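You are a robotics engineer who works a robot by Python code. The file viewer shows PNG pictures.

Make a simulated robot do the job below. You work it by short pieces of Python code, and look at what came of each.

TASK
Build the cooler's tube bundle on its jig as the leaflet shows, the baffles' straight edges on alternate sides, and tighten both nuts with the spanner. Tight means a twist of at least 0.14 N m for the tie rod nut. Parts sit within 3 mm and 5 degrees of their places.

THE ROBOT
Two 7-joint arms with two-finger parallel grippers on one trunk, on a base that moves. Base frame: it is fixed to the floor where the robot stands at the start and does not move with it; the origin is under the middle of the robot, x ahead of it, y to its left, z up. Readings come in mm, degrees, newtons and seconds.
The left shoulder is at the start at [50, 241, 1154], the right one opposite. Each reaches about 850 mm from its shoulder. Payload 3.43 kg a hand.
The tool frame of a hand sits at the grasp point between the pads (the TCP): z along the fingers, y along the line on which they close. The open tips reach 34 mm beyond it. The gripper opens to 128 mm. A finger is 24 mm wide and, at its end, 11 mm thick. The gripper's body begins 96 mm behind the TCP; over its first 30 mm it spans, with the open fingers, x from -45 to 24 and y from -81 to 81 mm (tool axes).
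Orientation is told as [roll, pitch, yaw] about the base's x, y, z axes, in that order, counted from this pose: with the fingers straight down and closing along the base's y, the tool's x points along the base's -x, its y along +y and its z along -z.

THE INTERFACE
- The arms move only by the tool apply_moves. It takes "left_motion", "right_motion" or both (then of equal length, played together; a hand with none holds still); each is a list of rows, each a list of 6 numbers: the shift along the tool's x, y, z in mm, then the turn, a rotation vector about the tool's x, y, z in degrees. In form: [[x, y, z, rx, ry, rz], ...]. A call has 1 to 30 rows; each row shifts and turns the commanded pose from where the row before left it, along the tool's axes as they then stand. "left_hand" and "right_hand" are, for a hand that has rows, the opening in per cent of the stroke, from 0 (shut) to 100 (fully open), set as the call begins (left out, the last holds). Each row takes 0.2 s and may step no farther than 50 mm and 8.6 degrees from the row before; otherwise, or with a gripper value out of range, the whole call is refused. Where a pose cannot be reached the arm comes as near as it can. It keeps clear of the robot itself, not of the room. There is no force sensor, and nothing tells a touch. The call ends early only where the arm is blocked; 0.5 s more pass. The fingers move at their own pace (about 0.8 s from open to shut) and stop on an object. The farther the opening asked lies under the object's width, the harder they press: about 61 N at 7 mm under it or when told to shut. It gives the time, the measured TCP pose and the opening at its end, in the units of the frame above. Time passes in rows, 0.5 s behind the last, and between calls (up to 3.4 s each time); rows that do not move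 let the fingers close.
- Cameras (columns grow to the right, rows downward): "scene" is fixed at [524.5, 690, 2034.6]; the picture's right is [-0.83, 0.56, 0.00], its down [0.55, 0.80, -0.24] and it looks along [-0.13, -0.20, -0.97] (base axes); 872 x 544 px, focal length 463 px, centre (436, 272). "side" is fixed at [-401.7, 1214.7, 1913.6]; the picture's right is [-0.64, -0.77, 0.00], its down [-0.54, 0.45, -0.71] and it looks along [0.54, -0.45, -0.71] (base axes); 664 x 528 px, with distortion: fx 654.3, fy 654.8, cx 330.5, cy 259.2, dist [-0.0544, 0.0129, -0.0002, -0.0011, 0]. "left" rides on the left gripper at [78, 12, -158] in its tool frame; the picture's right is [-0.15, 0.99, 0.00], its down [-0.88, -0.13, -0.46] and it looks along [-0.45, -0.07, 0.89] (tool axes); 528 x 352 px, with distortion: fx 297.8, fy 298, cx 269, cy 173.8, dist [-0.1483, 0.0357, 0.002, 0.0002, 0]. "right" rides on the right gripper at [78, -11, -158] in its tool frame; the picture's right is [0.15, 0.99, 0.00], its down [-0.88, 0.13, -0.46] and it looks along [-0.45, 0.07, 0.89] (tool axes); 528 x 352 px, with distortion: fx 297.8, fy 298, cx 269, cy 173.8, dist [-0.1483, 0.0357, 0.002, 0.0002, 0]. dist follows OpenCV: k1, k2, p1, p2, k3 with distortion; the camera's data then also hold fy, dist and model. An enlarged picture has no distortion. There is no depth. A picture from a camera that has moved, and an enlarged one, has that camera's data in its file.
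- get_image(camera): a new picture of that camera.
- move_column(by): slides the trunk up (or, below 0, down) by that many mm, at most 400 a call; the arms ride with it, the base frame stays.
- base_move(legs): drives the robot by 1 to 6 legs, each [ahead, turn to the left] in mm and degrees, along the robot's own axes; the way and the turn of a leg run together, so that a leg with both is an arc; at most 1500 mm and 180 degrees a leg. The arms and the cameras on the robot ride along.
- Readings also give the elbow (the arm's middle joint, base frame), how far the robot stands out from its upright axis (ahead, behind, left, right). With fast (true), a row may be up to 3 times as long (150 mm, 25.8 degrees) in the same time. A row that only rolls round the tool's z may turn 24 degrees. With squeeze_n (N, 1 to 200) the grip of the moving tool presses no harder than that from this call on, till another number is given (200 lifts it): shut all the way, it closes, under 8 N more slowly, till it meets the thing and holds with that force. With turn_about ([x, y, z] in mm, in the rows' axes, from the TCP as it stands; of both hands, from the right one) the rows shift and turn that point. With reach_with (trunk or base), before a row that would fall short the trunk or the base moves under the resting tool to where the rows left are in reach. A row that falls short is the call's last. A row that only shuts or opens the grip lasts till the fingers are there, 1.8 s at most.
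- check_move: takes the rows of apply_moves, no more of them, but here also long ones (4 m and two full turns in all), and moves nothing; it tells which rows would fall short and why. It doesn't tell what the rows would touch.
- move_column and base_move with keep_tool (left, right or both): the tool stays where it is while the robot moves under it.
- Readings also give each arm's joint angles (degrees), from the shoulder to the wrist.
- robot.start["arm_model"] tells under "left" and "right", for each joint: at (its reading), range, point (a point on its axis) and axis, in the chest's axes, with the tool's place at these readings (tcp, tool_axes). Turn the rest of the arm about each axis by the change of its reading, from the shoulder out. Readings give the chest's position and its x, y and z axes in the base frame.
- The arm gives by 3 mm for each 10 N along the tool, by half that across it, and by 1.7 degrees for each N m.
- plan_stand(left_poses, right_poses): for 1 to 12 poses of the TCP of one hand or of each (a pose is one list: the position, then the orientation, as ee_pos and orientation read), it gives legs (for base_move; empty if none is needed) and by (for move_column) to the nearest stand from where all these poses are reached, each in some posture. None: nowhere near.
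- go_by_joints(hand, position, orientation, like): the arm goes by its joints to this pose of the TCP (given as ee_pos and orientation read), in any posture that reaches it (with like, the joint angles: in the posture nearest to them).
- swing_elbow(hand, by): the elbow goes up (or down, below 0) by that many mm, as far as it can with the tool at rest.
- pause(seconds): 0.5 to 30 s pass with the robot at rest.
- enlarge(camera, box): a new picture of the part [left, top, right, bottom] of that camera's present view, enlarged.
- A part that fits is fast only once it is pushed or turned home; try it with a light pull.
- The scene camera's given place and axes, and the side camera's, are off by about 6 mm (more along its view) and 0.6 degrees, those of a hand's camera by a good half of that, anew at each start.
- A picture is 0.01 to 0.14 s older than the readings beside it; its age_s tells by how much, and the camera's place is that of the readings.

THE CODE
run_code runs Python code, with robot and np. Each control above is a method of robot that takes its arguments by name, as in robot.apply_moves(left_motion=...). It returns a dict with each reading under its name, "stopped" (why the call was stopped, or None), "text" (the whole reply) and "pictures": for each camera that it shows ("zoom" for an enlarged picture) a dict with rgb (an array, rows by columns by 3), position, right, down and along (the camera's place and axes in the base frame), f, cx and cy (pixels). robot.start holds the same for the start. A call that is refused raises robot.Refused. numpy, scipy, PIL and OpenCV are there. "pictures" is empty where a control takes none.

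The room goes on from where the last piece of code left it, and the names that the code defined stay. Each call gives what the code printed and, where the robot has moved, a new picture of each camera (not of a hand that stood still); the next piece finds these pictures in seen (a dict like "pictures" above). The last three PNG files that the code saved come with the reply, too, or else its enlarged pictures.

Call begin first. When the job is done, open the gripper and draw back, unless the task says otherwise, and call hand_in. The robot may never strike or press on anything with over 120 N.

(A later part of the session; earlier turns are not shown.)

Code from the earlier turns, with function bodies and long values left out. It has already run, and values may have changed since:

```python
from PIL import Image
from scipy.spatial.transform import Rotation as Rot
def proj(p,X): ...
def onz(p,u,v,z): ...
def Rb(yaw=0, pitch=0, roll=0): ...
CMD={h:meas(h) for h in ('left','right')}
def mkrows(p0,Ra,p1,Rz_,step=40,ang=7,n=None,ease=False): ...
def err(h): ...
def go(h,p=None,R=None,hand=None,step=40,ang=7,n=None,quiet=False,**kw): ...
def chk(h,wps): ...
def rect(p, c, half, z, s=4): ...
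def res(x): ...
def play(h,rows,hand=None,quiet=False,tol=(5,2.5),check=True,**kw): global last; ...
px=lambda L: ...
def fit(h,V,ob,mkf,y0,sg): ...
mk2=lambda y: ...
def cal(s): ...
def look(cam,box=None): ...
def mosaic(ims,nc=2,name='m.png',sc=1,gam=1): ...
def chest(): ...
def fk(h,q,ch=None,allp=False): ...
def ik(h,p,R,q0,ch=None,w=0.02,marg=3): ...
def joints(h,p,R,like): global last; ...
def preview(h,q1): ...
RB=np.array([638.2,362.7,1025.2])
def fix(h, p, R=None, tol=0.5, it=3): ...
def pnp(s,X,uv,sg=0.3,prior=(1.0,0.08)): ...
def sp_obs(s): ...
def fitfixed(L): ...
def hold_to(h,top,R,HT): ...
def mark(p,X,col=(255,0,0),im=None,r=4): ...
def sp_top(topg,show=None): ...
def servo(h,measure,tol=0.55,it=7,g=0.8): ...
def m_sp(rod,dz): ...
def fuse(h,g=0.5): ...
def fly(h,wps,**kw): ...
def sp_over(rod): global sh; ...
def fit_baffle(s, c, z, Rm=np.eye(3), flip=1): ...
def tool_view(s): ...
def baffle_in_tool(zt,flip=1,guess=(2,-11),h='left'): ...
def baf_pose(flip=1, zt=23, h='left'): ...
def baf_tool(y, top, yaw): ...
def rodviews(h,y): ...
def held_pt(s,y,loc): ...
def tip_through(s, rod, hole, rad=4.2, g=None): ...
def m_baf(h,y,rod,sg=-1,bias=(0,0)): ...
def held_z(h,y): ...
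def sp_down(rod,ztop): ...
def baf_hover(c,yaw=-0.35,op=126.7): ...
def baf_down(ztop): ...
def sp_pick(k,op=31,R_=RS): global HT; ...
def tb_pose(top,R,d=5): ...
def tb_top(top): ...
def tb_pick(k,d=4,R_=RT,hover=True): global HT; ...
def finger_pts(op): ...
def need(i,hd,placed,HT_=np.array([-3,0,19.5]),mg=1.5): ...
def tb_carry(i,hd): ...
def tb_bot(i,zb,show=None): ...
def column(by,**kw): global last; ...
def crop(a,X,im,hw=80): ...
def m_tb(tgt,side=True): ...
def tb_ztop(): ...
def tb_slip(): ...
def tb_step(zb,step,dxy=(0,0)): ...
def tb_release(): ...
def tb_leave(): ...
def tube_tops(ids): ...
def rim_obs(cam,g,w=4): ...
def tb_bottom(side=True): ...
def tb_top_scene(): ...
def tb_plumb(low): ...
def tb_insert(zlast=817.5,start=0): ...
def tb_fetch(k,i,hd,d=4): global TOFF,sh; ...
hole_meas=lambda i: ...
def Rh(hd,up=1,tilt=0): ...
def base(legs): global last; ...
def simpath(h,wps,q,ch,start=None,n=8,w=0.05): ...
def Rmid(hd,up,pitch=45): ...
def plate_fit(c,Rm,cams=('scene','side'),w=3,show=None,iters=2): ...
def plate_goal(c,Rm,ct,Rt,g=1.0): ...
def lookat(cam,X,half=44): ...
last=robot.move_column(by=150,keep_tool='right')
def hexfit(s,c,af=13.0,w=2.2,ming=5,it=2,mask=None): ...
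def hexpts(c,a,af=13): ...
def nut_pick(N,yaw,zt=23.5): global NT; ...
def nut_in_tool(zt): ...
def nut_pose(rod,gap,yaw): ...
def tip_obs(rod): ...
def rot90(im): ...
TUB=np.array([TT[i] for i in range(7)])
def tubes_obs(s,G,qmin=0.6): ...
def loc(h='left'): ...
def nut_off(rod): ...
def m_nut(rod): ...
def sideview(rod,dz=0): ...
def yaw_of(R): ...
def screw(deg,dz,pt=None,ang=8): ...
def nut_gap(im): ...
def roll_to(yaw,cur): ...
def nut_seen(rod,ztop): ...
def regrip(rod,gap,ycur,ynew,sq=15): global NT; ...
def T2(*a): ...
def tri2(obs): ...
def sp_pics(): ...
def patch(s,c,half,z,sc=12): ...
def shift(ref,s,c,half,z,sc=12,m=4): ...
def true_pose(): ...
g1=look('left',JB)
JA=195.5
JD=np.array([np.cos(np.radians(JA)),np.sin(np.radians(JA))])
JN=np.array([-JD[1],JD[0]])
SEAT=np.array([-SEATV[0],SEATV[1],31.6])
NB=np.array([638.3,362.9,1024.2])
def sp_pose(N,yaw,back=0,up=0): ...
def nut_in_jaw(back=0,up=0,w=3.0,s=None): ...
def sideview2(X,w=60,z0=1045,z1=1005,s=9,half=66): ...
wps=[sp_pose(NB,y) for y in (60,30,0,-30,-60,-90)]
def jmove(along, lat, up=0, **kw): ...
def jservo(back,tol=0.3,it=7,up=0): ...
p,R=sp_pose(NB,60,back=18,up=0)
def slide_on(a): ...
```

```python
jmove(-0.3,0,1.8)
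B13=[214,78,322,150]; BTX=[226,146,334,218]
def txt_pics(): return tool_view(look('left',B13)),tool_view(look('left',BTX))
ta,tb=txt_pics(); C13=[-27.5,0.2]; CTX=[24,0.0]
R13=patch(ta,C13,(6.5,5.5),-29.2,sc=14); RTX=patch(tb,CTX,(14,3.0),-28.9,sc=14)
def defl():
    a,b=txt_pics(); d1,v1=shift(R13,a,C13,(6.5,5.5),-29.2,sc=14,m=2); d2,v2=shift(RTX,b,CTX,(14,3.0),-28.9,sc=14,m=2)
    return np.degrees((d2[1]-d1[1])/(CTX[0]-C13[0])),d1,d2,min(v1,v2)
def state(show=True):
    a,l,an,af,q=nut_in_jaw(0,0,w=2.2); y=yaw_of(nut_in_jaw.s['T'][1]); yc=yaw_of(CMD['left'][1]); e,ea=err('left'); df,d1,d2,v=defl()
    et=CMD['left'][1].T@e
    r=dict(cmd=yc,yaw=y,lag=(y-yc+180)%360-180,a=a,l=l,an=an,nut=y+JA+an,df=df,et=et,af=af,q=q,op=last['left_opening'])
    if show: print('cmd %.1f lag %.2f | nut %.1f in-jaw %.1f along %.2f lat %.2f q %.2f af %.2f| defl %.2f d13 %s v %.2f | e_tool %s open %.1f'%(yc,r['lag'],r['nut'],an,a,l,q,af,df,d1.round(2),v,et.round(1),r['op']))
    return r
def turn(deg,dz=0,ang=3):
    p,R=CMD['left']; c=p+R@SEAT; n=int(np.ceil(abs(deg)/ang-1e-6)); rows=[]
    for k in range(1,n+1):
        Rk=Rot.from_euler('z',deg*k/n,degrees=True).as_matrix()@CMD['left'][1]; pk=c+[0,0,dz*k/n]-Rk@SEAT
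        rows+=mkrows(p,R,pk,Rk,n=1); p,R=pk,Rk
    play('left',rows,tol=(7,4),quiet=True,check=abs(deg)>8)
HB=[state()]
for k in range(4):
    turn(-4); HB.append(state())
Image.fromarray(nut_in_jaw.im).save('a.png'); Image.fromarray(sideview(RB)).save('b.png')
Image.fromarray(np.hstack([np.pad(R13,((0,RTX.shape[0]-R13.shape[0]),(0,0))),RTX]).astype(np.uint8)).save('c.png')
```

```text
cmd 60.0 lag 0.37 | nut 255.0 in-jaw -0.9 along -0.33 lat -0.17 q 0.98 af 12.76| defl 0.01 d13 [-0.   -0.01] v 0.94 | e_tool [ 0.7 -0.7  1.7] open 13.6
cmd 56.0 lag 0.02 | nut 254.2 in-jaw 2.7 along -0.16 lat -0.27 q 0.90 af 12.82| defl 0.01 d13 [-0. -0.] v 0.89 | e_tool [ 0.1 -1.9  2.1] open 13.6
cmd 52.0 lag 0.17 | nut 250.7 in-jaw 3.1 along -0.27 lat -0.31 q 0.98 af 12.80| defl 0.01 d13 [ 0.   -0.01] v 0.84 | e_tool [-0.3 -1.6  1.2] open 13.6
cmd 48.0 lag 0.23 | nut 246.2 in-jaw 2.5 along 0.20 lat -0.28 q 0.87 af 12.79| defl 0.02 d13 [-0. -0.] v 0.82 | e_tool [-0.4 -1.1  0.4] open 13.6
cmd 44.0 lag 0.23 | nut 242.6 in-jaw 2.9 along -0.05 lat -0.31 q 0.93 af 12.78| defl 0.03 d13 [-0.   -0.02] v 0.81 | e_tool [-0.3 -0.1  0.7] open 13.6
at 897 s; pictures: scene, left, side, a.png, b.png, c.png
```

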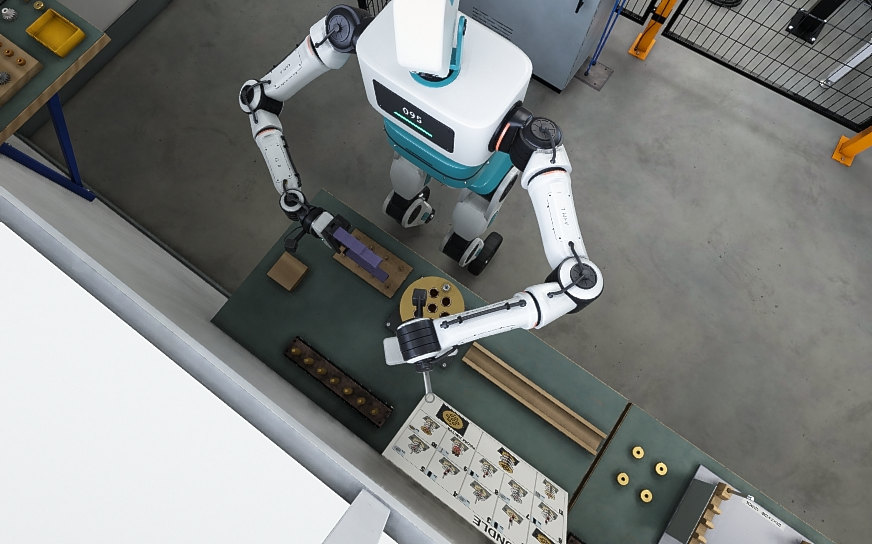

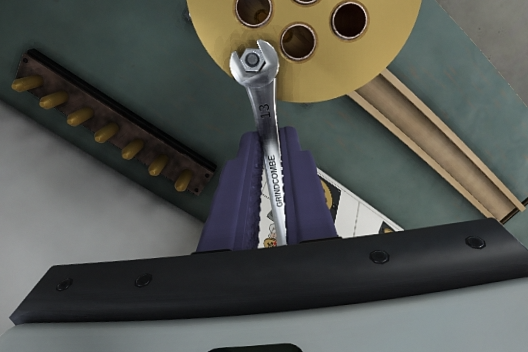

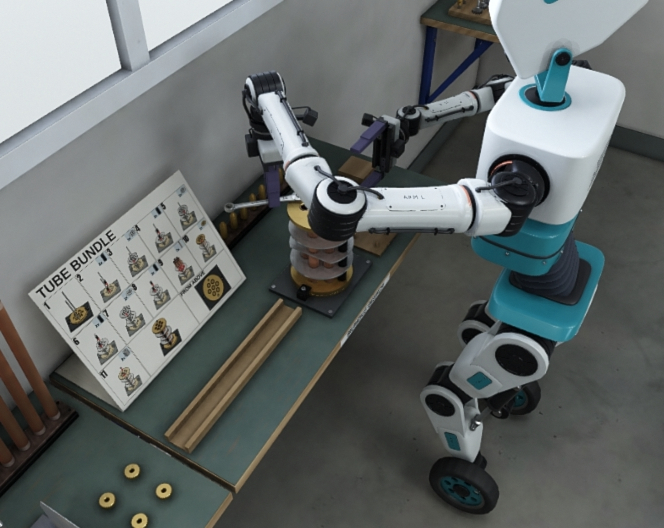

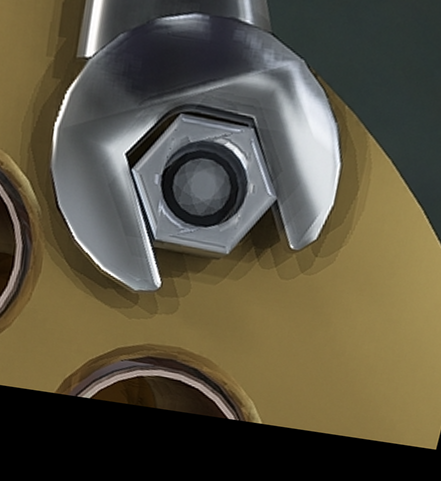

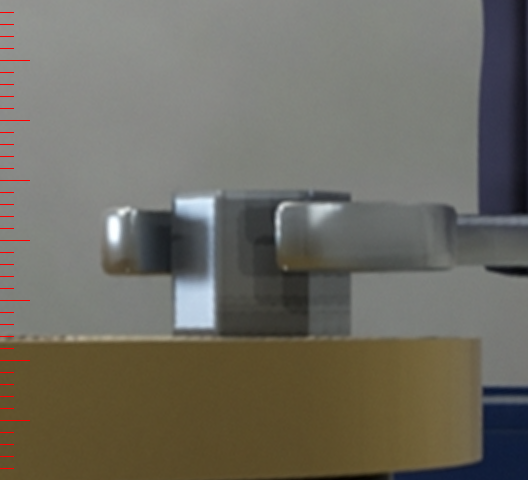

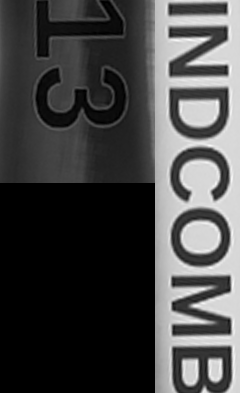

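```python
def run_on(H,n,step=3,lim_df=0.15,lim_an=7.0,lim_lag=0.7):
    for k in range(n):
        r=H[-1]
        dz=float(np.clip((r['af']-12.86)/0.07*0.3,-0.5,0.5))
        if abs(r['a'])>0.7: jmove(0.6*r['a'],0)
        turn(-step,dz); r=state(); H.append(r)
        if abs(r['df'])>lim_df or r['an']>lim_an or r['lag']>lim_lag or r['q']<0.5: print('resistance'); break
jmove(0,0,-1.2)
run_on(HB,16)
Image.fromarray(nut_in_jaw.im).save('a.png'); Image.fromarray(sideview(RB)).save('b.png')
```

```text
cmd 41.0 lag 0.17 | nut 239.9 in-jaw 3.2 along -0.33 lat -0.31 q 0.99 af 12.70| defl 0.03 d13 [ 0.   -0.02] v 0.82 | e_tool [ 0.4 -0.5 -0.8] open 13.6
cmd 38.0 lag 0.37 | nut 237.0 in-jaw 3.1 along -0.34 lat -0.29 q 0.99 af 12.71| defl 0.03 d13 [ 0.   -0.02] v 0.83 | e_tool [-0.8 -1.1 -1.1] open 13.6
cmd 35.0 lag 0.59 | nut 234.1 in-jaw 3.0 along -0.31 lat -0.27 q 1.00 af 12.72| defl 0.04 d13 [-0.   -0.02] v 0.84 | e_tool [ 0.1 -0.7  0.2] open 13.6
cmd 32.0 lag 0.48 | nut 230.9 in-jaw 2.9 along -0.37 lat -0.19 q 1.00 af 12.79| defl 0.05 d13 [ 0.   -0.02] v 0.84 | e_tool [-0.5 -1.1 -2. ] open 13.6
cmd 29.0 lag 0.42 | nut 227.0 in-jaw 2.1 along -0.52 lat 0.19 q 0.84 af 13.03| defl 0.09 d13 [ 0.   -0.04] v 0.84 | e_tool [-0.4  0.3 -0.1] open 13.6
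cmd 26.0 lag 0.44 | nut 224.2 in-jaw 2.3 along -0.35 lat 0.15 q 0.86 af 13.01| defl 0.10 d13 [ 0.   -0.05] v 0.84 | e_tool [-0.6  0.2  0.7] open 13.6
cmd 23.0 lag 0.23 | nut 221.9 in-jaw 3.2 along -0.49 lat 0.06 q 0.86 af 13.00| defl 0.10 d13 [ 0.   -0.05] v 0.84 | e_tool [-0.9 -2.   0.6] open 13.6
cmd 20.0 lag 0.48 | nut 219.3 in-jaw 3.3 along -0.50 lat 0.06 q 0.87 af 13.00| defl 0.10 d13 [ 0.   -0.05] v 0.85 | e_tool [-1.1 -0.9  1.3] open 13.6
cmd 17.0 lag 0.20 | nut 215.5 in-jaw 2.8 along -0.34 lat -0.08 q 0.86 af 12.85| defl 0.10 d13 [ 0.   -0.05] v 0.85 | e_tool [-1.3  0.1  0.9] open 13.6
cmd 14.0 lag 0.46 | nut 213.5 in-jaw 3.5 along -0.37 lat -0.10 q 0.86 af 12.87| defl 0.10 d13 [ 0.   -0.05] v 0.83 | e_tool [-0.5 -0.7  0.9] open 13.6
cmd 11.0 lag 0.28 | nut 209.8 in-jaw 3.0 along 0.21 lat -0.13 q 0.96 af 12.86| defl 0.10 d13 [ 0.   -0.04] v 0.80 | e_tool [-1.3 -0.2  0.9] open 13.6
cmd 8.0 lag 0.26 | nut 207.0 in-jaw 3.2 along 0.28 lat -0.13 q 0.94 af 12.86| defl 0.10 d13 [ 0.   -0.04] v 0.79 | e_tool [-0.8 -1.6  0. ] open 13.6
cmd 5.0 lag 0.35 | nut 204.0 in-jaw 3.1 along -0.35 lat -0.10 q 0.88 af 12.86| defl 0.09 d13 [ 0.   -0.04] v 0.79 | e_tool [-1.   0.3  0.2] open 13.6
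cmd 2.0 lag 0.33 | nut 201.4 in-jaw 3.6 along -0.33 lat -0.11 q 0.88 af 12.86| defl 0.09 d13 [ 0.   -0.04] v 0.79 | e_tool [-2.   0.5  0.3] open 13.6
cmd -1.0 lag 0.25 | nut 198.1 in-jaw 3.3 along -0.09 lat -0.09 q 0.98 af 12.91| defl 0.09 d13 [ 0.   -0.04] v 0.79 | e_tool [-0.8  0.5  0.1] open 13.6
cmd -4.0 lag 0.25 | nut 194.9 in-jaw 3.2 along 0.05 lat -0.08 q 1.00 af 12.91| defl 0.08 d13 [ 0.   -0.04] v 0.79 | e_tool [-1.6 -0.1  1.2] open 13.6
at 908 s; pictures: scene, left, side, a.png, b.png
```

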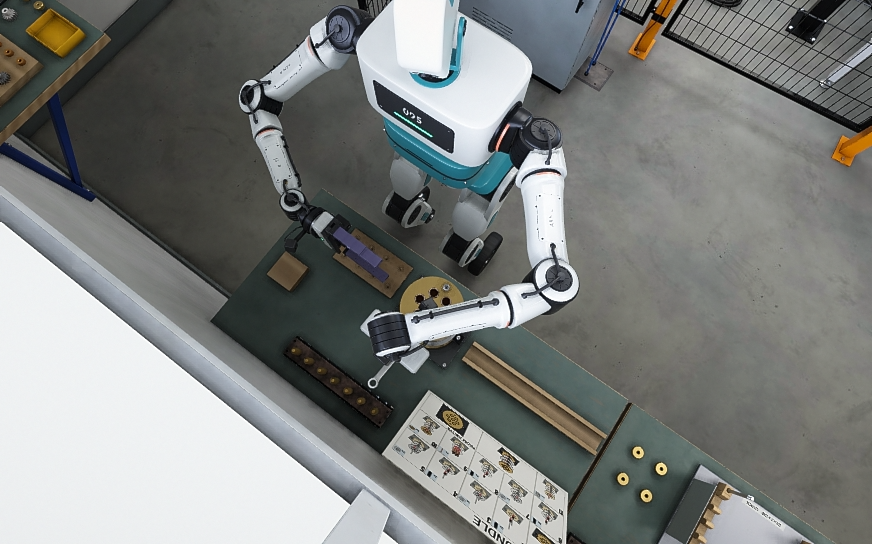

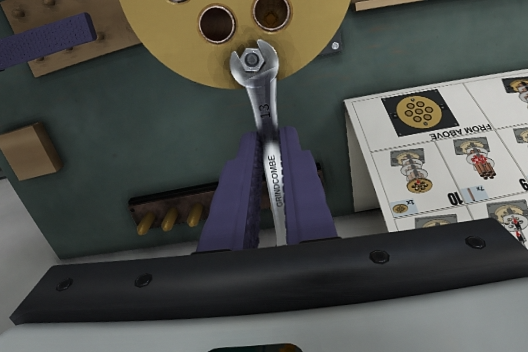

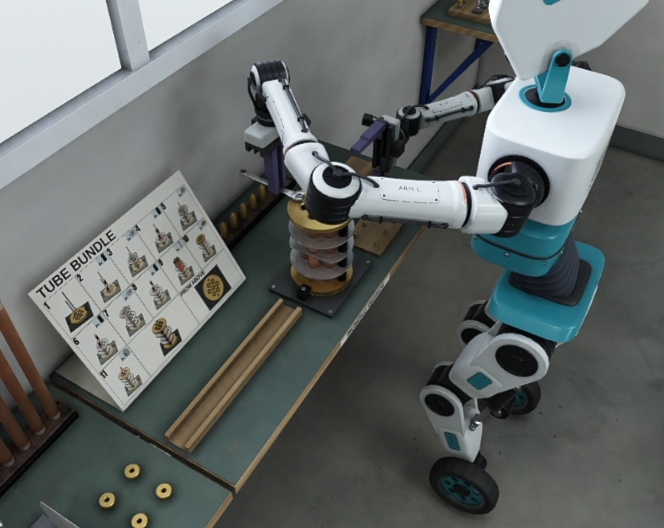

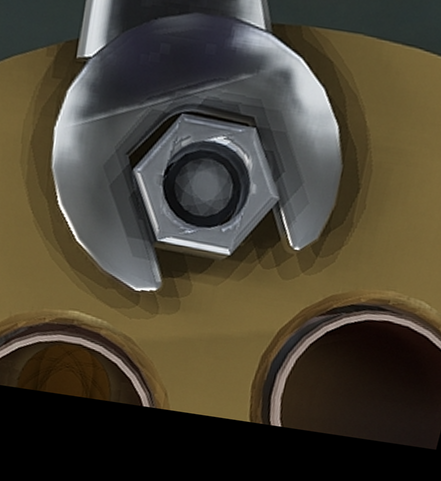

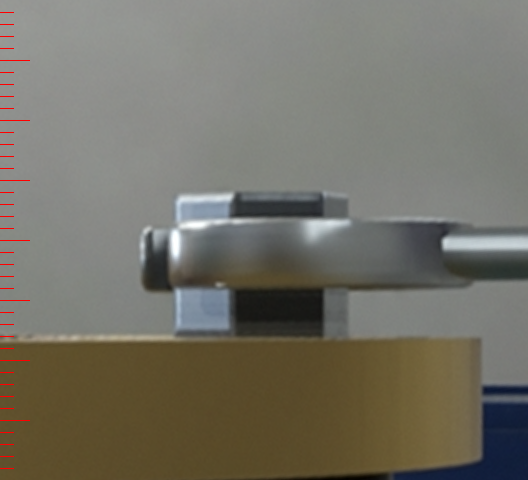

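```python
run_on(HB,16,step=2,lim_df=0.2,lim_an=5.0,lim_lag=0.75)
Image.fromarray(nut_in_jaw.im).save('a.png'); Image.fromarray(sideview(RB)).save('b.png')
```

```text
cmd -6.0 lag 0.10 | nut 192.9 in-jaw 3.3 along 0.18 lat -0.11 q 1.00 af 12.90| defl 0.08 d13 [ 0.   -0.04] v 0.78 | e_tool [-2.1 -0.8  2. ] open 13.6
cmd -8.0 lag 0.39 | nut 190.6 in-jaw 2.7 along 0.14 lat -0.12 q 1.00 af 12.92| defl 0.07 d13 [ 0.   -0.03] v 0.78 | e_tool [-1.9  0.3  2.3] open 13.6
cmd -10.0 lag 0.52 | nut 189.2 in-jaw 3.2 along 0.25 lat -0.11 q 1.00 af 12.90| defl 0.07 d13 [ 0.   -0.03] v 0.77 | e_tool [-2.2 -0.4 -0.4] open 13.6
cmd -12.0 lag 0.39 | nut 186.9 in-jaw 3.0 along 0.10 lat -0.13 q 1.00 af 12.88| defl 0.07 d13 [-0.   -0.04] v 0.77 | e_tool [-2.   0.3  1.6] open 13.6
cmd -14.0 lag 0.48 | nut 184.7 in-jaw 2.7 along 0.48 lat -0.20 q 1.00 af 12.80| defl 0.08 d13 [ 0.   -0.04] v 0.79 | e_tool [-1.2 -0.6 -0.2] open 13.6
cmd -16.0 lag 0.45 | nut 182.6 in-jaw 2.6 along -0.27 lat -0.20 q 1.00 af 12.77| defl 0.07 d13 [ 0.   -0.04] v 0.80 | e_tool [-0.1  1.6  1. ] open 13.6
cmd -18.0 lag 0.19 | nut 181.0 in-jaw 3.3 along -0.27 lat -0.24 q 0.99 af 12.78| defl 0.07 d13 [-0.   -0.04] v 0.82 | e_tool [-1.3 -0.  -0.2] open 13.6
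cmd -20.0 lag 0.31 | nut 179.0 in-jaw 3.2 along -0.27 lat -0.23 q 0.98 af 12.78| defl 0.07 d13 [ 0.01 -0.04] v 0.82 | e_tool [-1.8  0.5 -0.6] open 13.6
cmd -22.0 lag 0.53 | nut 176.7 in-jaw 2.7 along -0.09 lat -0.14 q 0.99 af 12.84| defl 0.07 d13 [ 0.01 -0.03] v 0.83 | e_tool [-2.4 -0.4 -0.2] open 13.6
cmd -24.0 lag 0.15 | nut 174.8 in-jaw 3.1 along 0.29 lat -0.07 q 0.99 af 12.92| defl 0.07 d13 [ 0.01 -0.03] v 0.84 | e_tool [-2.2  0.2  0.2] open 13.6
cmd -26.0 lag 0.33 | nut 172.9 in-jaw 3.0 along 0.28 lat -0.06 q 0.99 af 12.92| defl 0.07 d13 [ 0.01 -0.03] v 0.84 | e_tool [-2.   1.5  1.6] open 13.6
cmd -28.0 lag 0.44 | nut 170.9 in-jaw 3.0 along 0.25 lat -0.05 q 0.98 af 12.92| defl 0.07 d13 [ 0.01 -0.03] v 0.83 | e_tool [-2.2  0.4  0.9] open 13.6
cmd -30.0 lag 0.72 | nut 169.3 in-jaw 3.0 along 0.17 lat -0.03 q 0.96 af 12.93| defl 0.07 d13 [ 0.01 -0.03] v 0.82 | e_tool [-2.2  1.3  1.8] open 13.6
cmd -32.0 lag 0.46 | nut 167.0 in-jaw 3.1 along 0.18 lat -0.00 q 0.97 af 12.93| defl 0.10 d13 [ 0.   -0.05] v 0.81 | e_tool [-2.4  2.   1.7] open 13.6
cmd -34.0 lag 0.39 | nut 165.1 in-jaw 3.2 along 0.24 lat -0.01 q 0.93 af 12.93| defl 0.11 d13 [ 0.   -0.05] v 0.80 | e_tool [-2.2 -0.4  0.9] open 13.6
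cmd -36.0 lag 0.68 | nut 163.4 in-jaw 3.2 along 0.24 lat 0.01 q 0.92 af 12.93| defl 0.12 d13 [-0.   -0.06] v 0.79 | e_tool [-2.1  1.2  2. ] open 13.6
at 916 s; pictures: scene, left, side, a.png, b.png
```

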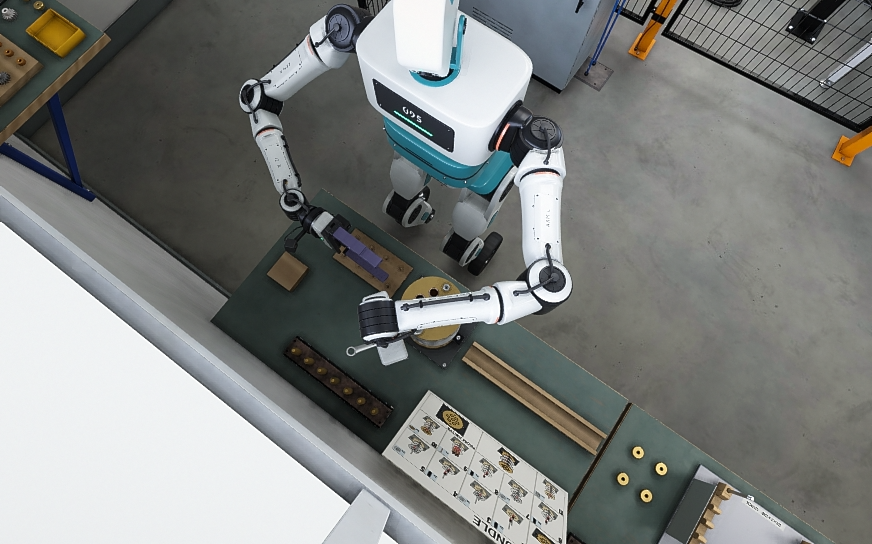

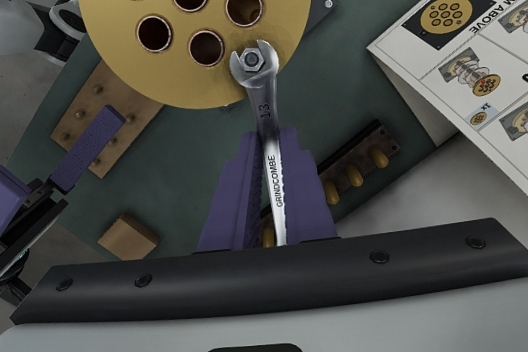

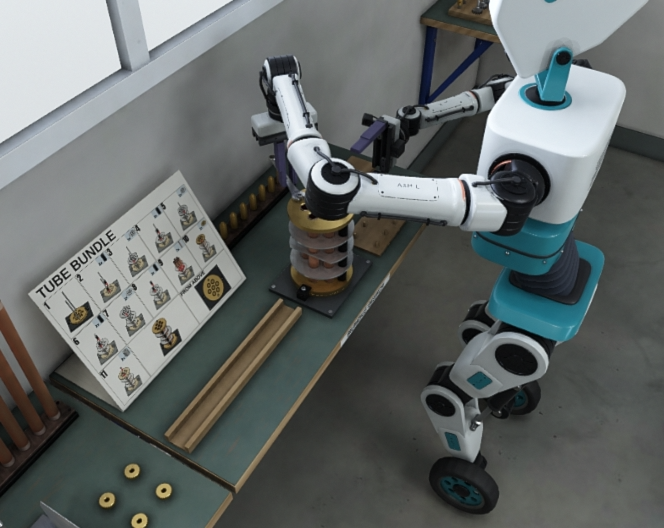

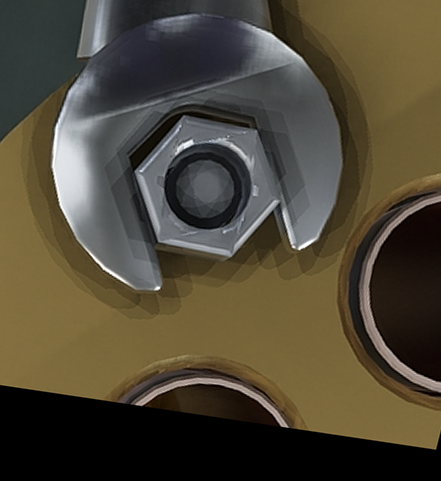

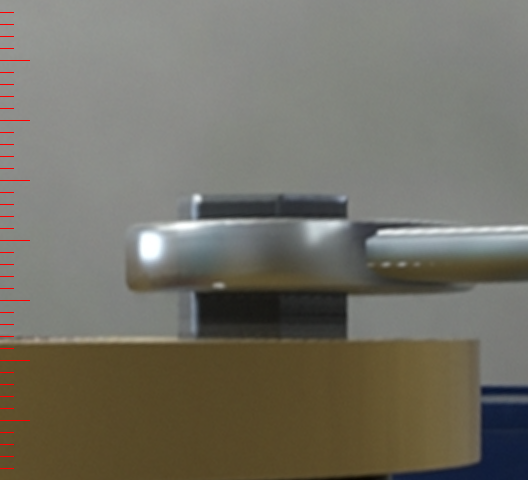

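```python
run_on(HB,10,step=2,lim_df=0.25,lim_an=5.0,lim_lag=1.0)
Image.fromarray(nut_in_jaw.im).save('a.png'); Image.fromarray(sideview(RB)).save('b.png')
```

```text
cmd -38.0 lag 0.61 | nut 161.2 in-jaw 3.1 along 0.25 lat 0.01 q 0.93 af 12.92| defl 0.12 d13 [-0.   -0.06] v 0.79 | e_tool [-0.6  1.5  1.7] open 13.6
cmd -40.0 lag 0.51 | nut 159.2 in-jaw 3.2 along 0.31 lat 0.01 q 0.92 af 12.91| defl 0.14 d13 [-0.   -0.07] v 0.79 | e_tool [-1.3  0.8  1.8] open 13.6
cmd -42.0 lag 0.25 | nut 157.1 in-jaw 3.4 along 0.49 lat -0.01 q 0.92 af 12.90| defl 0.14 d13 [-0.01 -0.06] v 0.79 | e_tool [-2.   1.3  2.7] open 13.6
cmd -44.0 lag 0.43 | nut 155.4 in-jaw 3.5 along 0.54 lat -0.02 q 0.92 af 12.88| defl 0.14 d13 [-0.   -0.06] v 0.79 | e_tool [-2.2  1.1  2.6] open 13.6
cmd -46.0 lag 0.55 | nut 153.3 in-jaw 3.3 along 0.54 lat -0.01 q 0.91 af 12.87| defl 0.13 d13 [-0.01 -0.06] v 0.79 | e_tool [-2.6  2.1  3. ] open 13.6
cmd -48.0 lag 0.58 | nut 151.5 in-jaw 3.5 along 0.69 lat -0.00 q 0.88 af 12.82| defl 0.17 d13 [-0.09 -0.09] v 0.80 | e_tool [-2.5  1.4  1.8] open 13.7
cmd -50.0 lag 0.60 | nut 149.6 in-jaw 3.5 along 0.76 lat 0.02 q 0.90 af 12.81| defl 0.20 d13 [-0.11 -0.1 ] v 0.81 | e_tool [-2.3  0.6  1.9] open 13.6
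cmd -52.0 lag 0.60 | nut 147.6 in-jaw 3.5 along 0.84 lat 0.01 q 0.88 af 12.80| defl 0.19 d13 [-0.11 -0.1 ] v 0.82 | e_tool [-2.4  2.9  1.4] open 13.6
cmd -54.0 lag 0.64 | nut 145.9 in-jaw 3.8 along 0.92 lat 0.02 q 0.86 af 12.78| defl 0.23 d13 [-0.12 -0.12] v 0.83 | e_tool [-2.7  2.   0.4] open 13.6
cmd -56.0 lag 0.72 | nut 144.0 in-jaw 3.8 along 0.95 lat 0.01 q 0.88 af 12.78| defl 0.23 d13 [-0.12 -0.11] v 0.83 | e_tool [-3.7  2.4  1.7] open 13.6
at 922 s; pictures: scene, left, side, a.png, b.png
```

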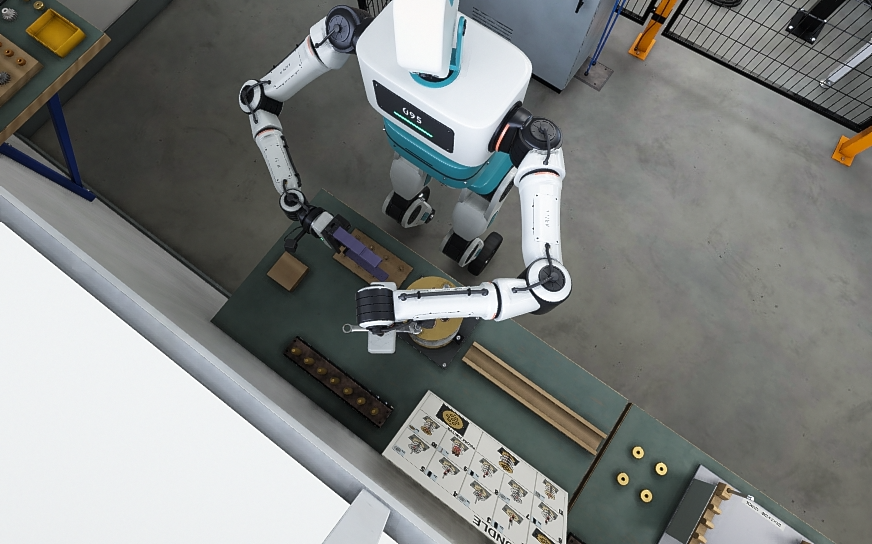

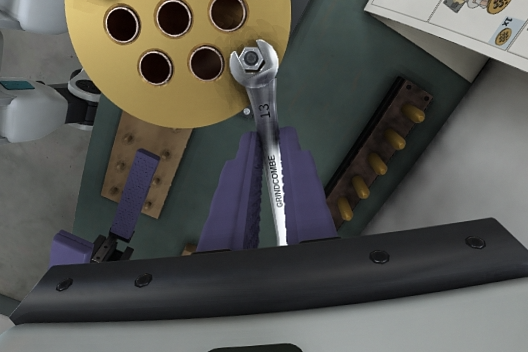

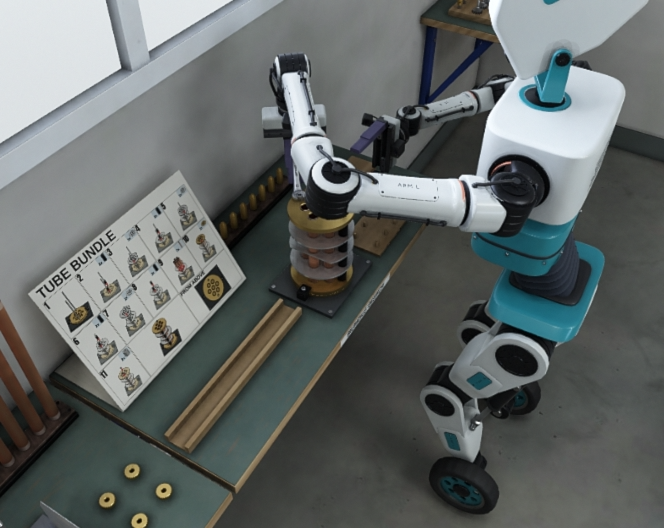

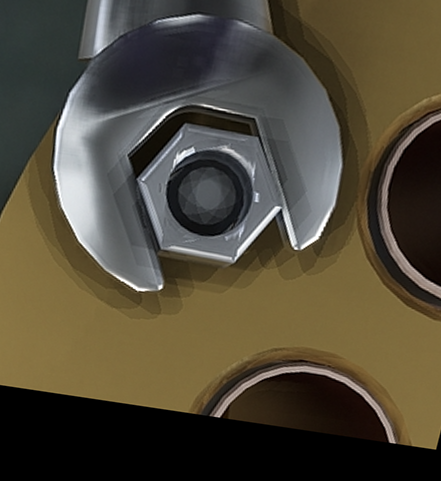

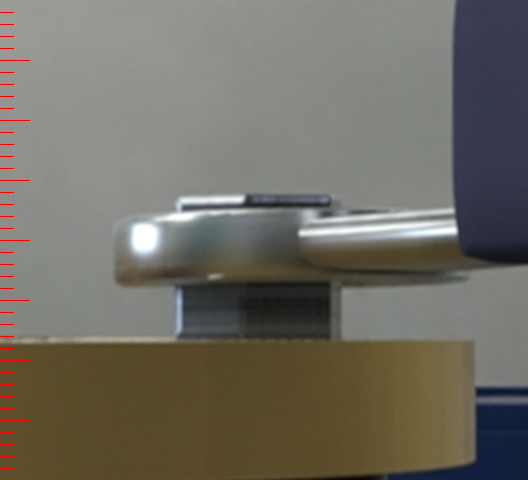

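```python
def plate_yaw():
    s=look('left'); uv0=proj(s,TUB); vis=(uv0[:,0]>15)&(uv0[:,0]<513)&(uv0[:,1]>15)&(uv0[:,1]<200)
    lo=uv0[vis].min(0)-28; hi=uv0[vis].max(0)+28
    s=look('left',[max(lo[0],0),max(lo[1],0),min(hi[0],528),min(hi[1],352)])
    ids,uv=tubes_obs(s,TUB)
    X=np.array([onz(s,u,v,TUB[i,2])[:2] for i,(u,v) in zip(ids,uv)]); Y=TUB[ids,:2]
    Xc=X-X.mean(0); Yc=Y-Y.mean(0)
    da=np.degrees(np.arctan2((Xc[:,0]*Yc[:,1]-Xc[:,1]*Yc[:,0]).sum(),(Xc*Yc).sum()))
    return yaw_of(s['T'][1])+da,len(ids)
def st2():
    r=state(False); y,n=plate_yaw(); r['py']=y; r['plag']=(y-r['cmd']+180)%360-180; r['pnut']=y+JA+r['an']
    print('cmd %.1f  lag(read) %.2f lag(pic) %.2f n%d| nut %.1f in-jaw %.1f along %.2f lat %.2f af %.2f| defl %.2f | e %s'%(r['cmd'],r['lag'],r['plag'],n,r['pnut'],r['an'],r['a'],r['l'],r['af'],r['df'],r['et'].round(1)))
    return r
W=[st2()]
jmove(-1.5,0); W.append(st2())
for k in range(5):
    turn(1.0); W.append(st2())
    if W[-1]['an']<-0.8: break
print('forward')
while yaw_of(CMD['left'][1])>-57.9:
    turn(-0.5); W.append(st2())
```

```text
cmd -56.0  lag(read) 0.72 lag(pic) 0.77 n5| nut 144.1 in-jaw 3.8 along 0.95 lat 0.02 af 12.78| defl 0.23 | e [-3.7  2.4  1.7]
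cmd -56.0  lag(read) 0.62 lag(pic) 0.49 n5| nut 143.7 in-jaw 3.7 along 0.94 lat 0.04 af 12.78| defl 0.24 | e [-2.1  1.8  1.6]
cmd -55.0  lag(read) 0.33 lag(pic) 0.26 n5| nut 143.4 in-jaw 2.7 along 1.14 lat 0.05 af 12.76| defl 0.24 | e [-2.9  2.1 -0.6]
cmd -54.0  lag(read) 0.51 lag(pic) 0.41 n5| nut 143.6 in-jaw 1.7 along 0.74 lat 0.03 af 12.72| defl 0.24 | e [-3.1  1.5 -0.3]
cmd -53.0  lag(read) 0.31 lag(pic) 0.19 n5| nut 143.3 in-jaw 0.6 along 0.63 lat 0.13 af 12.75| defl 0.23 | e [-0.9  3.4  0.2]
cmd -52.0  lag(read) 0.36 lag(pic) 0.30 n5| nut 143.5 in-jaw -0.3 along 0.64 lat 0.07 af 12.74| defl 0.23 | e [-1.7  0.7 -0. ]
cmd -51.0  lag(read) 0.27 lag(pic) 0.22 n5| nut 143.6 in-jaw -1.1 along 0.90 lat 0.02 af 12.74| defl 0.22 | e [-2.7  1.5  0.1]
forward
cmd -51.5  lag(read) 0.60 lag(pic) 0.53 n5| nut 143.8 in-jaw -0.7 along 0.33 lat 0.05 af 12.75| defl 0.21 | e [-0.1  2.6  0.4]
cmd -52.0  lag(read) 0.15 lag(pic) 0.26 n5| nut 143.7 in-jaw -0.0 along 0.41 lat 0.09 af 12.76| defl 0.21 | e [-1.6  0.8  1.2]
cmd -52.5  lag(read) 0.35 lag(pic) 0.40 n5| nut 143.8 in-jaw 0.4 along 1.22 lat 0.15 af 12.78| defl 0.21 | e [-2.   2.3 -0.5]
cmd -53.0  lag(read) 0.44 lag(pic) 0.36 n5| nut 143.8 in-jaw 0.9 along 1.11 lat 0.23 af 12.84| defl 0.21 | e [-3.5  1.6  0.9]
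cmd -53.5  lag(read) 0.54 lag(pic) 0.73 n5| nut 143.8 in-jaw 1.1 along 1.14 lat 0.22 af 12.84| defl 0.20 | e [-3.4  1.9  0.9]
cmd -54.0  lag(read) 0.70 lag(pic) 0.86 n5| nut 143.6 in-jaw 1.3 along 1.18 lat 0.19 af 12.85| defl 0.20 | e [-3.4  2.1  1. ]
cmd -54.5  lag(read) 0.32 lag(pic) 0.33 n5| nut 143.7 in-jaw 2.4 along 0.90 lat 0.12 af 12.83| defl 0.20 | e [-2.6  2.4  2.4]
cmd -55.0  lag(read) 0.49 lag(pic) 0.46 n5| nut 143.8 in-jaw 2.9 along 0.17 lat 0.09 af 12.85| defl 0.20 | e [-3.1  2.1  1.7]
cmd -55.5  lag(read) 0.46 lag(pic) 0.59 n5| nut 143.9 in-jaw 3.3 along 0.11 lat 0.10 af 12.86| defl 0.20 | e [-3.1  2.2  1.8]
cmd -56.0  lag(read) 0.86 lag(pic) 0.84 n5| nut 143.9 in-jaw 3.5 along 0.15 lat 0.08 af 12.85| defl 0.20 | e [-3.   2.6  1.7]
cmd -56.5  lag(read) 0.59 lag(pic) 0.67 n5| nut 143.2 in-jaw 3.5 along 0.14 lat 0.08 af 12.86| defl 0.19 | e [-0.7  2.7 -0.2]
cmd -57.0  lag(read) 0.41 lag(pic) 0.47 n5| nut 142.4 in-jaw 3.5 along 0.14 lat 0.10 af 12.85| defl 0.19 | e [-0.6  2.5 -0.3]
cmd -57.5  lag(read) 0.83 lag(pic) 0.78 n5| nut 142.2 in-jaw 3.4 along 0.14 lat 0.10 af 12.85| defl 0.20 | e [-1.4  2.5  2.6]
cmd -58.0  lag(read) 0.61 lag(pic) 0.55 n5| nut 141.4 in-jaw 3.4 along 0.13 lat 0.10 af 12.84| defl 0.20 | e [-1.3  2.3  2.3]
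at 931 s; pictures: scene, side, 2554_zoom.png, 2555_zoom.png, 2557_zoom.png
```

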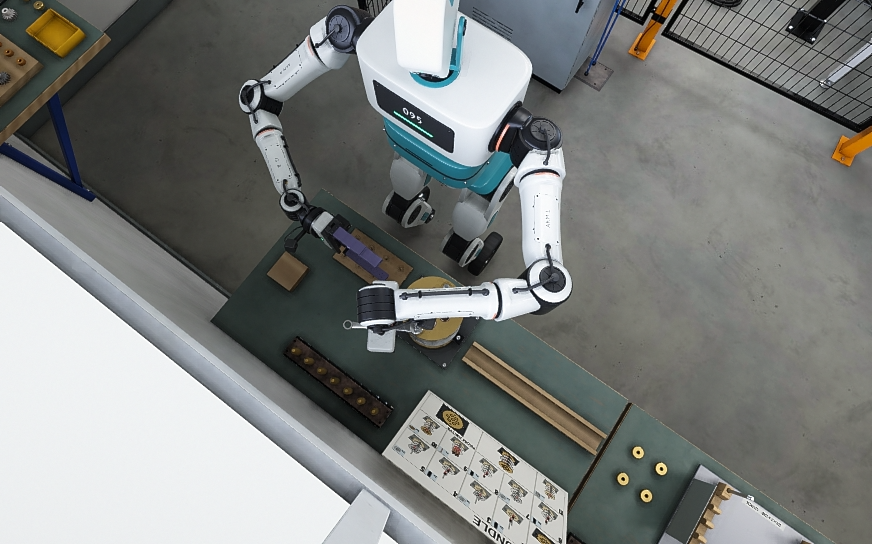

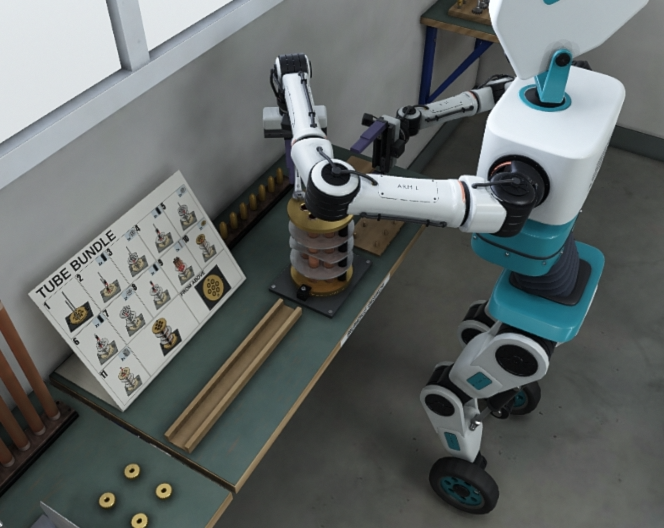

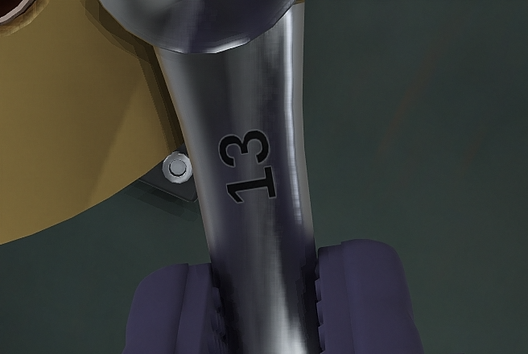

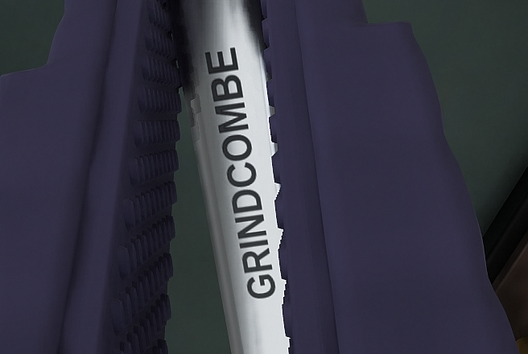

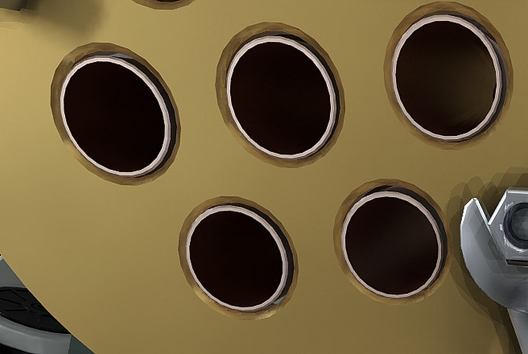

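```python
def run2(H,n,step=2,lim_lag=1.1,lim_an=5.2,lim_df=0.45,ymin=-150):
    for k in range(n):
        r=H[-1]
        if r['cmd']-step<ymin and r['cmd']<0 and ymin>-180: print('end of stroke'); break
        dz=float(np.clip((r['af']-12.88)/0.07*0.25,-0.3,0.3))
        turn(-step,dz); r=st2(); H.append(r)
        if abs(r['df'])>lim_df or r['an']>lim_an or r['plag']>lim_lag or r['q']<0.5: print('resistance'); break
run2(W,14)
Image.fromarray(nut_in_jaw.im).save('a.png'); Image.fromarray(sideview(RB)).save('b.png')
```

```text
cmd -60.0  lag(read) 0.71 lag(pic) 0.71 n5| nut 140.0 in-jaw 3.7 along 0.17 lat 0.07 af 12.84| defl 0.20 | e [-1.5  1.5  2.1]
cmd -62.0  lag(read) 0.47 lag(pic) 0.41 n5| nut 137.6 in-jaw 3.7 along 0.21 lat 0.11 af 12.83| defl 0.23 | e [-1.5  1.5  0.4]
cmd -64.0  lag(read) 0.90 lag(pic) 0.92 n5| nut 136.0 in-jaw 3.5 along 0.19 lat 0.11 af 12.82| defl 0.23 | e [-1.3  3.6  0.5]
cmd -66.0  lag(read) 0.69 lag(pic) 0.65 n5| nut 133.7 in-jaw 3.6 along 0.19 lat 0.13 af 12.81| defl 0.24 | e [-0.9  3.7  0.8]
cmd -68.0  lag(read) 0.55 lag(pic) 0.57 n5| nut 131.9 in-jaw 3.9 along 0.24 lat 0.12 af 12.82| defl 0.25 | e [-1.4  2.  -1. ]
cmd -70.0  lag(read) 0.59 lag(pic) 0.63 n6| nut 129.9 in-jaw 3.8 along 0.22 lat 0.16 af 12.83| defl 0.26 | e [-0.4  2.3 -0.4]
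cmd -72.0  lag(read) 0.44 lag(pic) 0.53 n6| nut 127.9 in-jaw 3.9 along 0.24 lat 0.15 af 12.83| defl 0.27 | e [-1.5  1.4  0.1]
cmd -74.0  lag(read) 0.46 lag(pic) 0.61 n6| nut 126.1 in-jaw 4.0 along 0.25 lat 0.13 af 12.81| defl 0.27 | e [-1.4  2.7 -0.6]
cmd -76.0  lag(read) 0.49 lag(pic) 0.66 n6| nut 124.1 in-jaw 3.9 along 0.28 lat 0.17 af 12.85| defl 0.28 | e [-0.5  2.7 -1.2]
cmd -78.0  lag(read) 0.51 lag(pic) 0.49 n6| nut 122.2 in-jaw 4.2 along 0.27 lat 0.17 af 12.84| defl 0.28 | e [-0.8  3.2  0.1]
cmd -80.0  lag(read) 0.87 lag(pic) 0.91 n6| nut 120.7 in-jaw 4.3 along 0.28 lat 0.17 af 12.84| defl 0.28 | e [-1.6  2.7  0.1]
cmd -82.0  lag(read) 0.85 lag(pic) 0.81 n6| nut 118.7 in-jaw 4.4 along 0.29 lat 0.18 af 12.83| defl 0.28 | e [-1.3  2.7 -0.7]
cmd -84.0  lag(read) 0.57 lag(pic) 0.56 n7| nut 116.3 in-jaw 4.2 along 0.27 lat 0.19 af 12.84| defl 0.28 | e [-0.5  1.8 -2. ]
cmd -86.0  lag(read) 0.61 lag(pic) 0.67 n7| nut 114.4 in-jaw 4.2 along 0.29 lat 0.18 af 12.83| defl 0.28 | e [-1.7  2.6 -1. ]
at 939 s; pictures: scene, left, side, a.png, b.png
```

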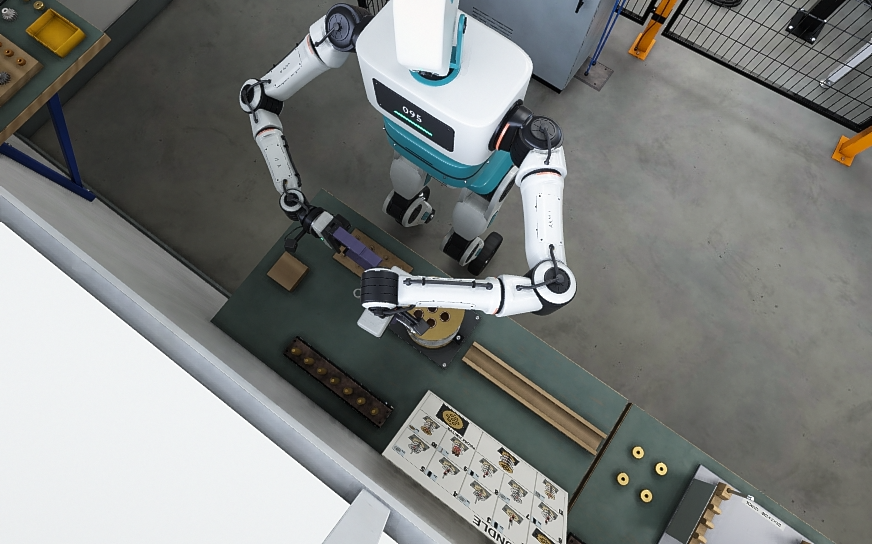

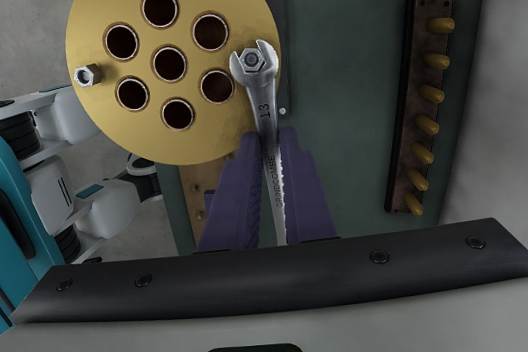

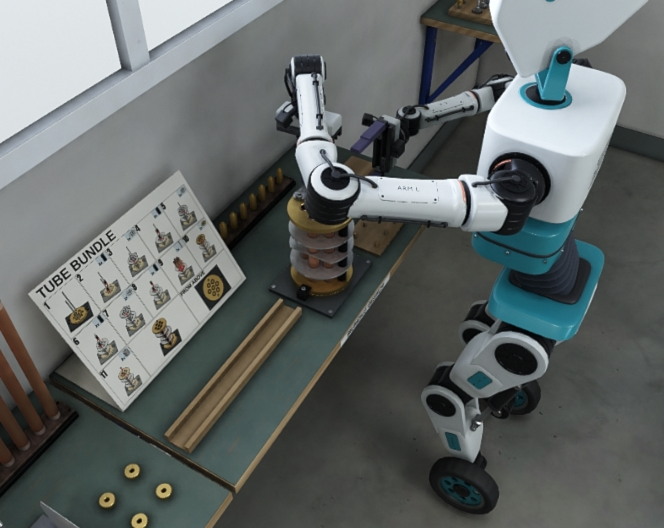

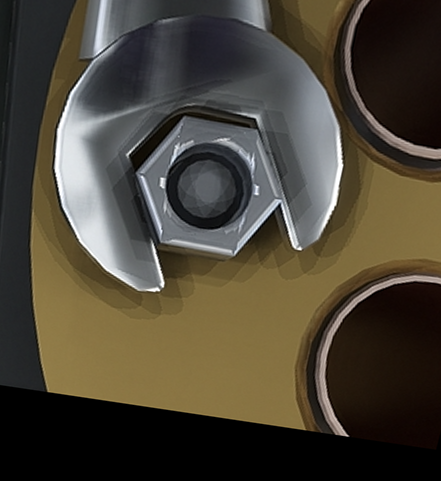

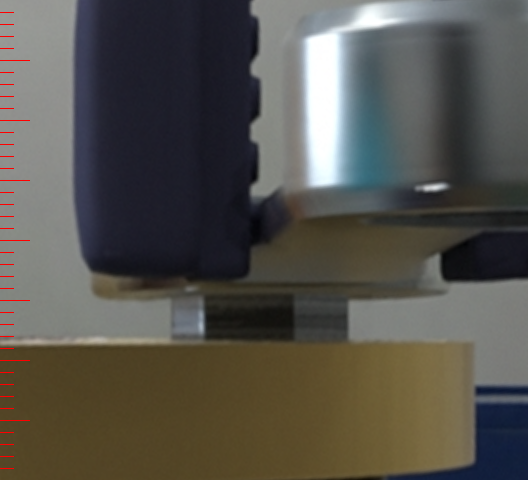

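```python
def windup(cycles=3,over=2.5,back=4.5):
    free=[];slip=[];allr=[]
    for c in range(cycles):
        y0=yaw_of(CMD['left'][1]); turn(back,ang=1.5)
        n=int(round((back+over)/0.5)); row=[]
        for k in range(1,n+1):
            turn(-0.5); r=state(False); y,_=plate_yaw(); r['plag']=(y-r['cmd']+180)%360-180; r['pnut']=y+JA+r['an']; r['k']=k*0.5-back; row.append(r)
            if k>=2 and r['an']<2.7: free.append(r)
            if r['k']>=0.9: slip.append(r)
        print(' lag',' '.join('%.2f'%r['plag'] for r in row)); print(' jaw',' '.join('%4.1f'%r['an'] for r in row),'nut %.1f -> %.1f'%(row[0]['pnut'],row[-1]['pnut'])); allr+=row
    f=lambda G,k:np.array([g[k] for g in G])
    print('free n',len(free),'lag %.2f'%f(free,'plag').mean(),'+-%.2f'%(f(free,'plag').std()/len(free)**.5),'e',f(free,'et').mean(0).round(2),'defl %.3f'%f(free,'df').mean())
    print('slip n',len(slip),'lag %.2f'%f(slip,'plag').mean(),'+-%.2f'%(f(slip,'plag').std()/len(slip)**.5),'e',f(slip,'et').mean(0).round(2),'defl %.3f'%f(slip,'df').mean(),'in-jaw %.2f'%f(slip,'an').mean())
    return allr
WU=windup()
W.append(st2())
Image.fromarray(nut_in_jaw.im).save('a.png'); Image.fromarray(sideview(RB)).save('b.png')
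```

```text
lag 0.65 0.49 0.93 0.79 0.45 0.87 0.58 0.42 0.50 0.36 0.76 0.73 0.70 0.46
 jaw  0.1  0.6  0.6  1.3  2.0  2.2  3.4  4.0  4.2  4.3  4.2  3.9  3.9  4.0 nut 114.2 -> 111.5
 lag 0.49 0.59 0.72 0.55 0.40 0.64 0.51 0.33 0.70 0.65 0.59 0.79 0.80 0.75
 jaw  0.2  0.5  0.5  1.4  2.2  2.6  3.3  4.1  4.1  4.1  4.3  4.1  4.2  4.2 nut 111.7 -> 109.5
 lag 0.72 0.41 0.78 0.48 0.40 0.79 0.46 0.78 0.66 0.48 0.43 0.76 0.61 0.55
 jaw  0.4  0.7  1.0  1.9  2.4  2.6  3.7  3.8  4.3  4.2  4.1  4.2  4.1  4.2 nut 109.6 -> 106.7
free n 15 lag 0.62 +-0.05 e [-0.86  2.58  0.57] defl 0.281
slip n 12 lag 0.66 +-0.04 e [-0.86  3.09  1.06] defl 0.286 in-jaw 4.11
cmd -93.5  lag(read) 0.62 lag(pic) 0.55 n7| nut 106.7 in-jaw 4.1 along 0.24 lat 0.40 af 12.91| defl 0.29 | e [-0.9  2.4  0.8]
at 960 s; pictures: scene, left, side, a.png, b.png
```

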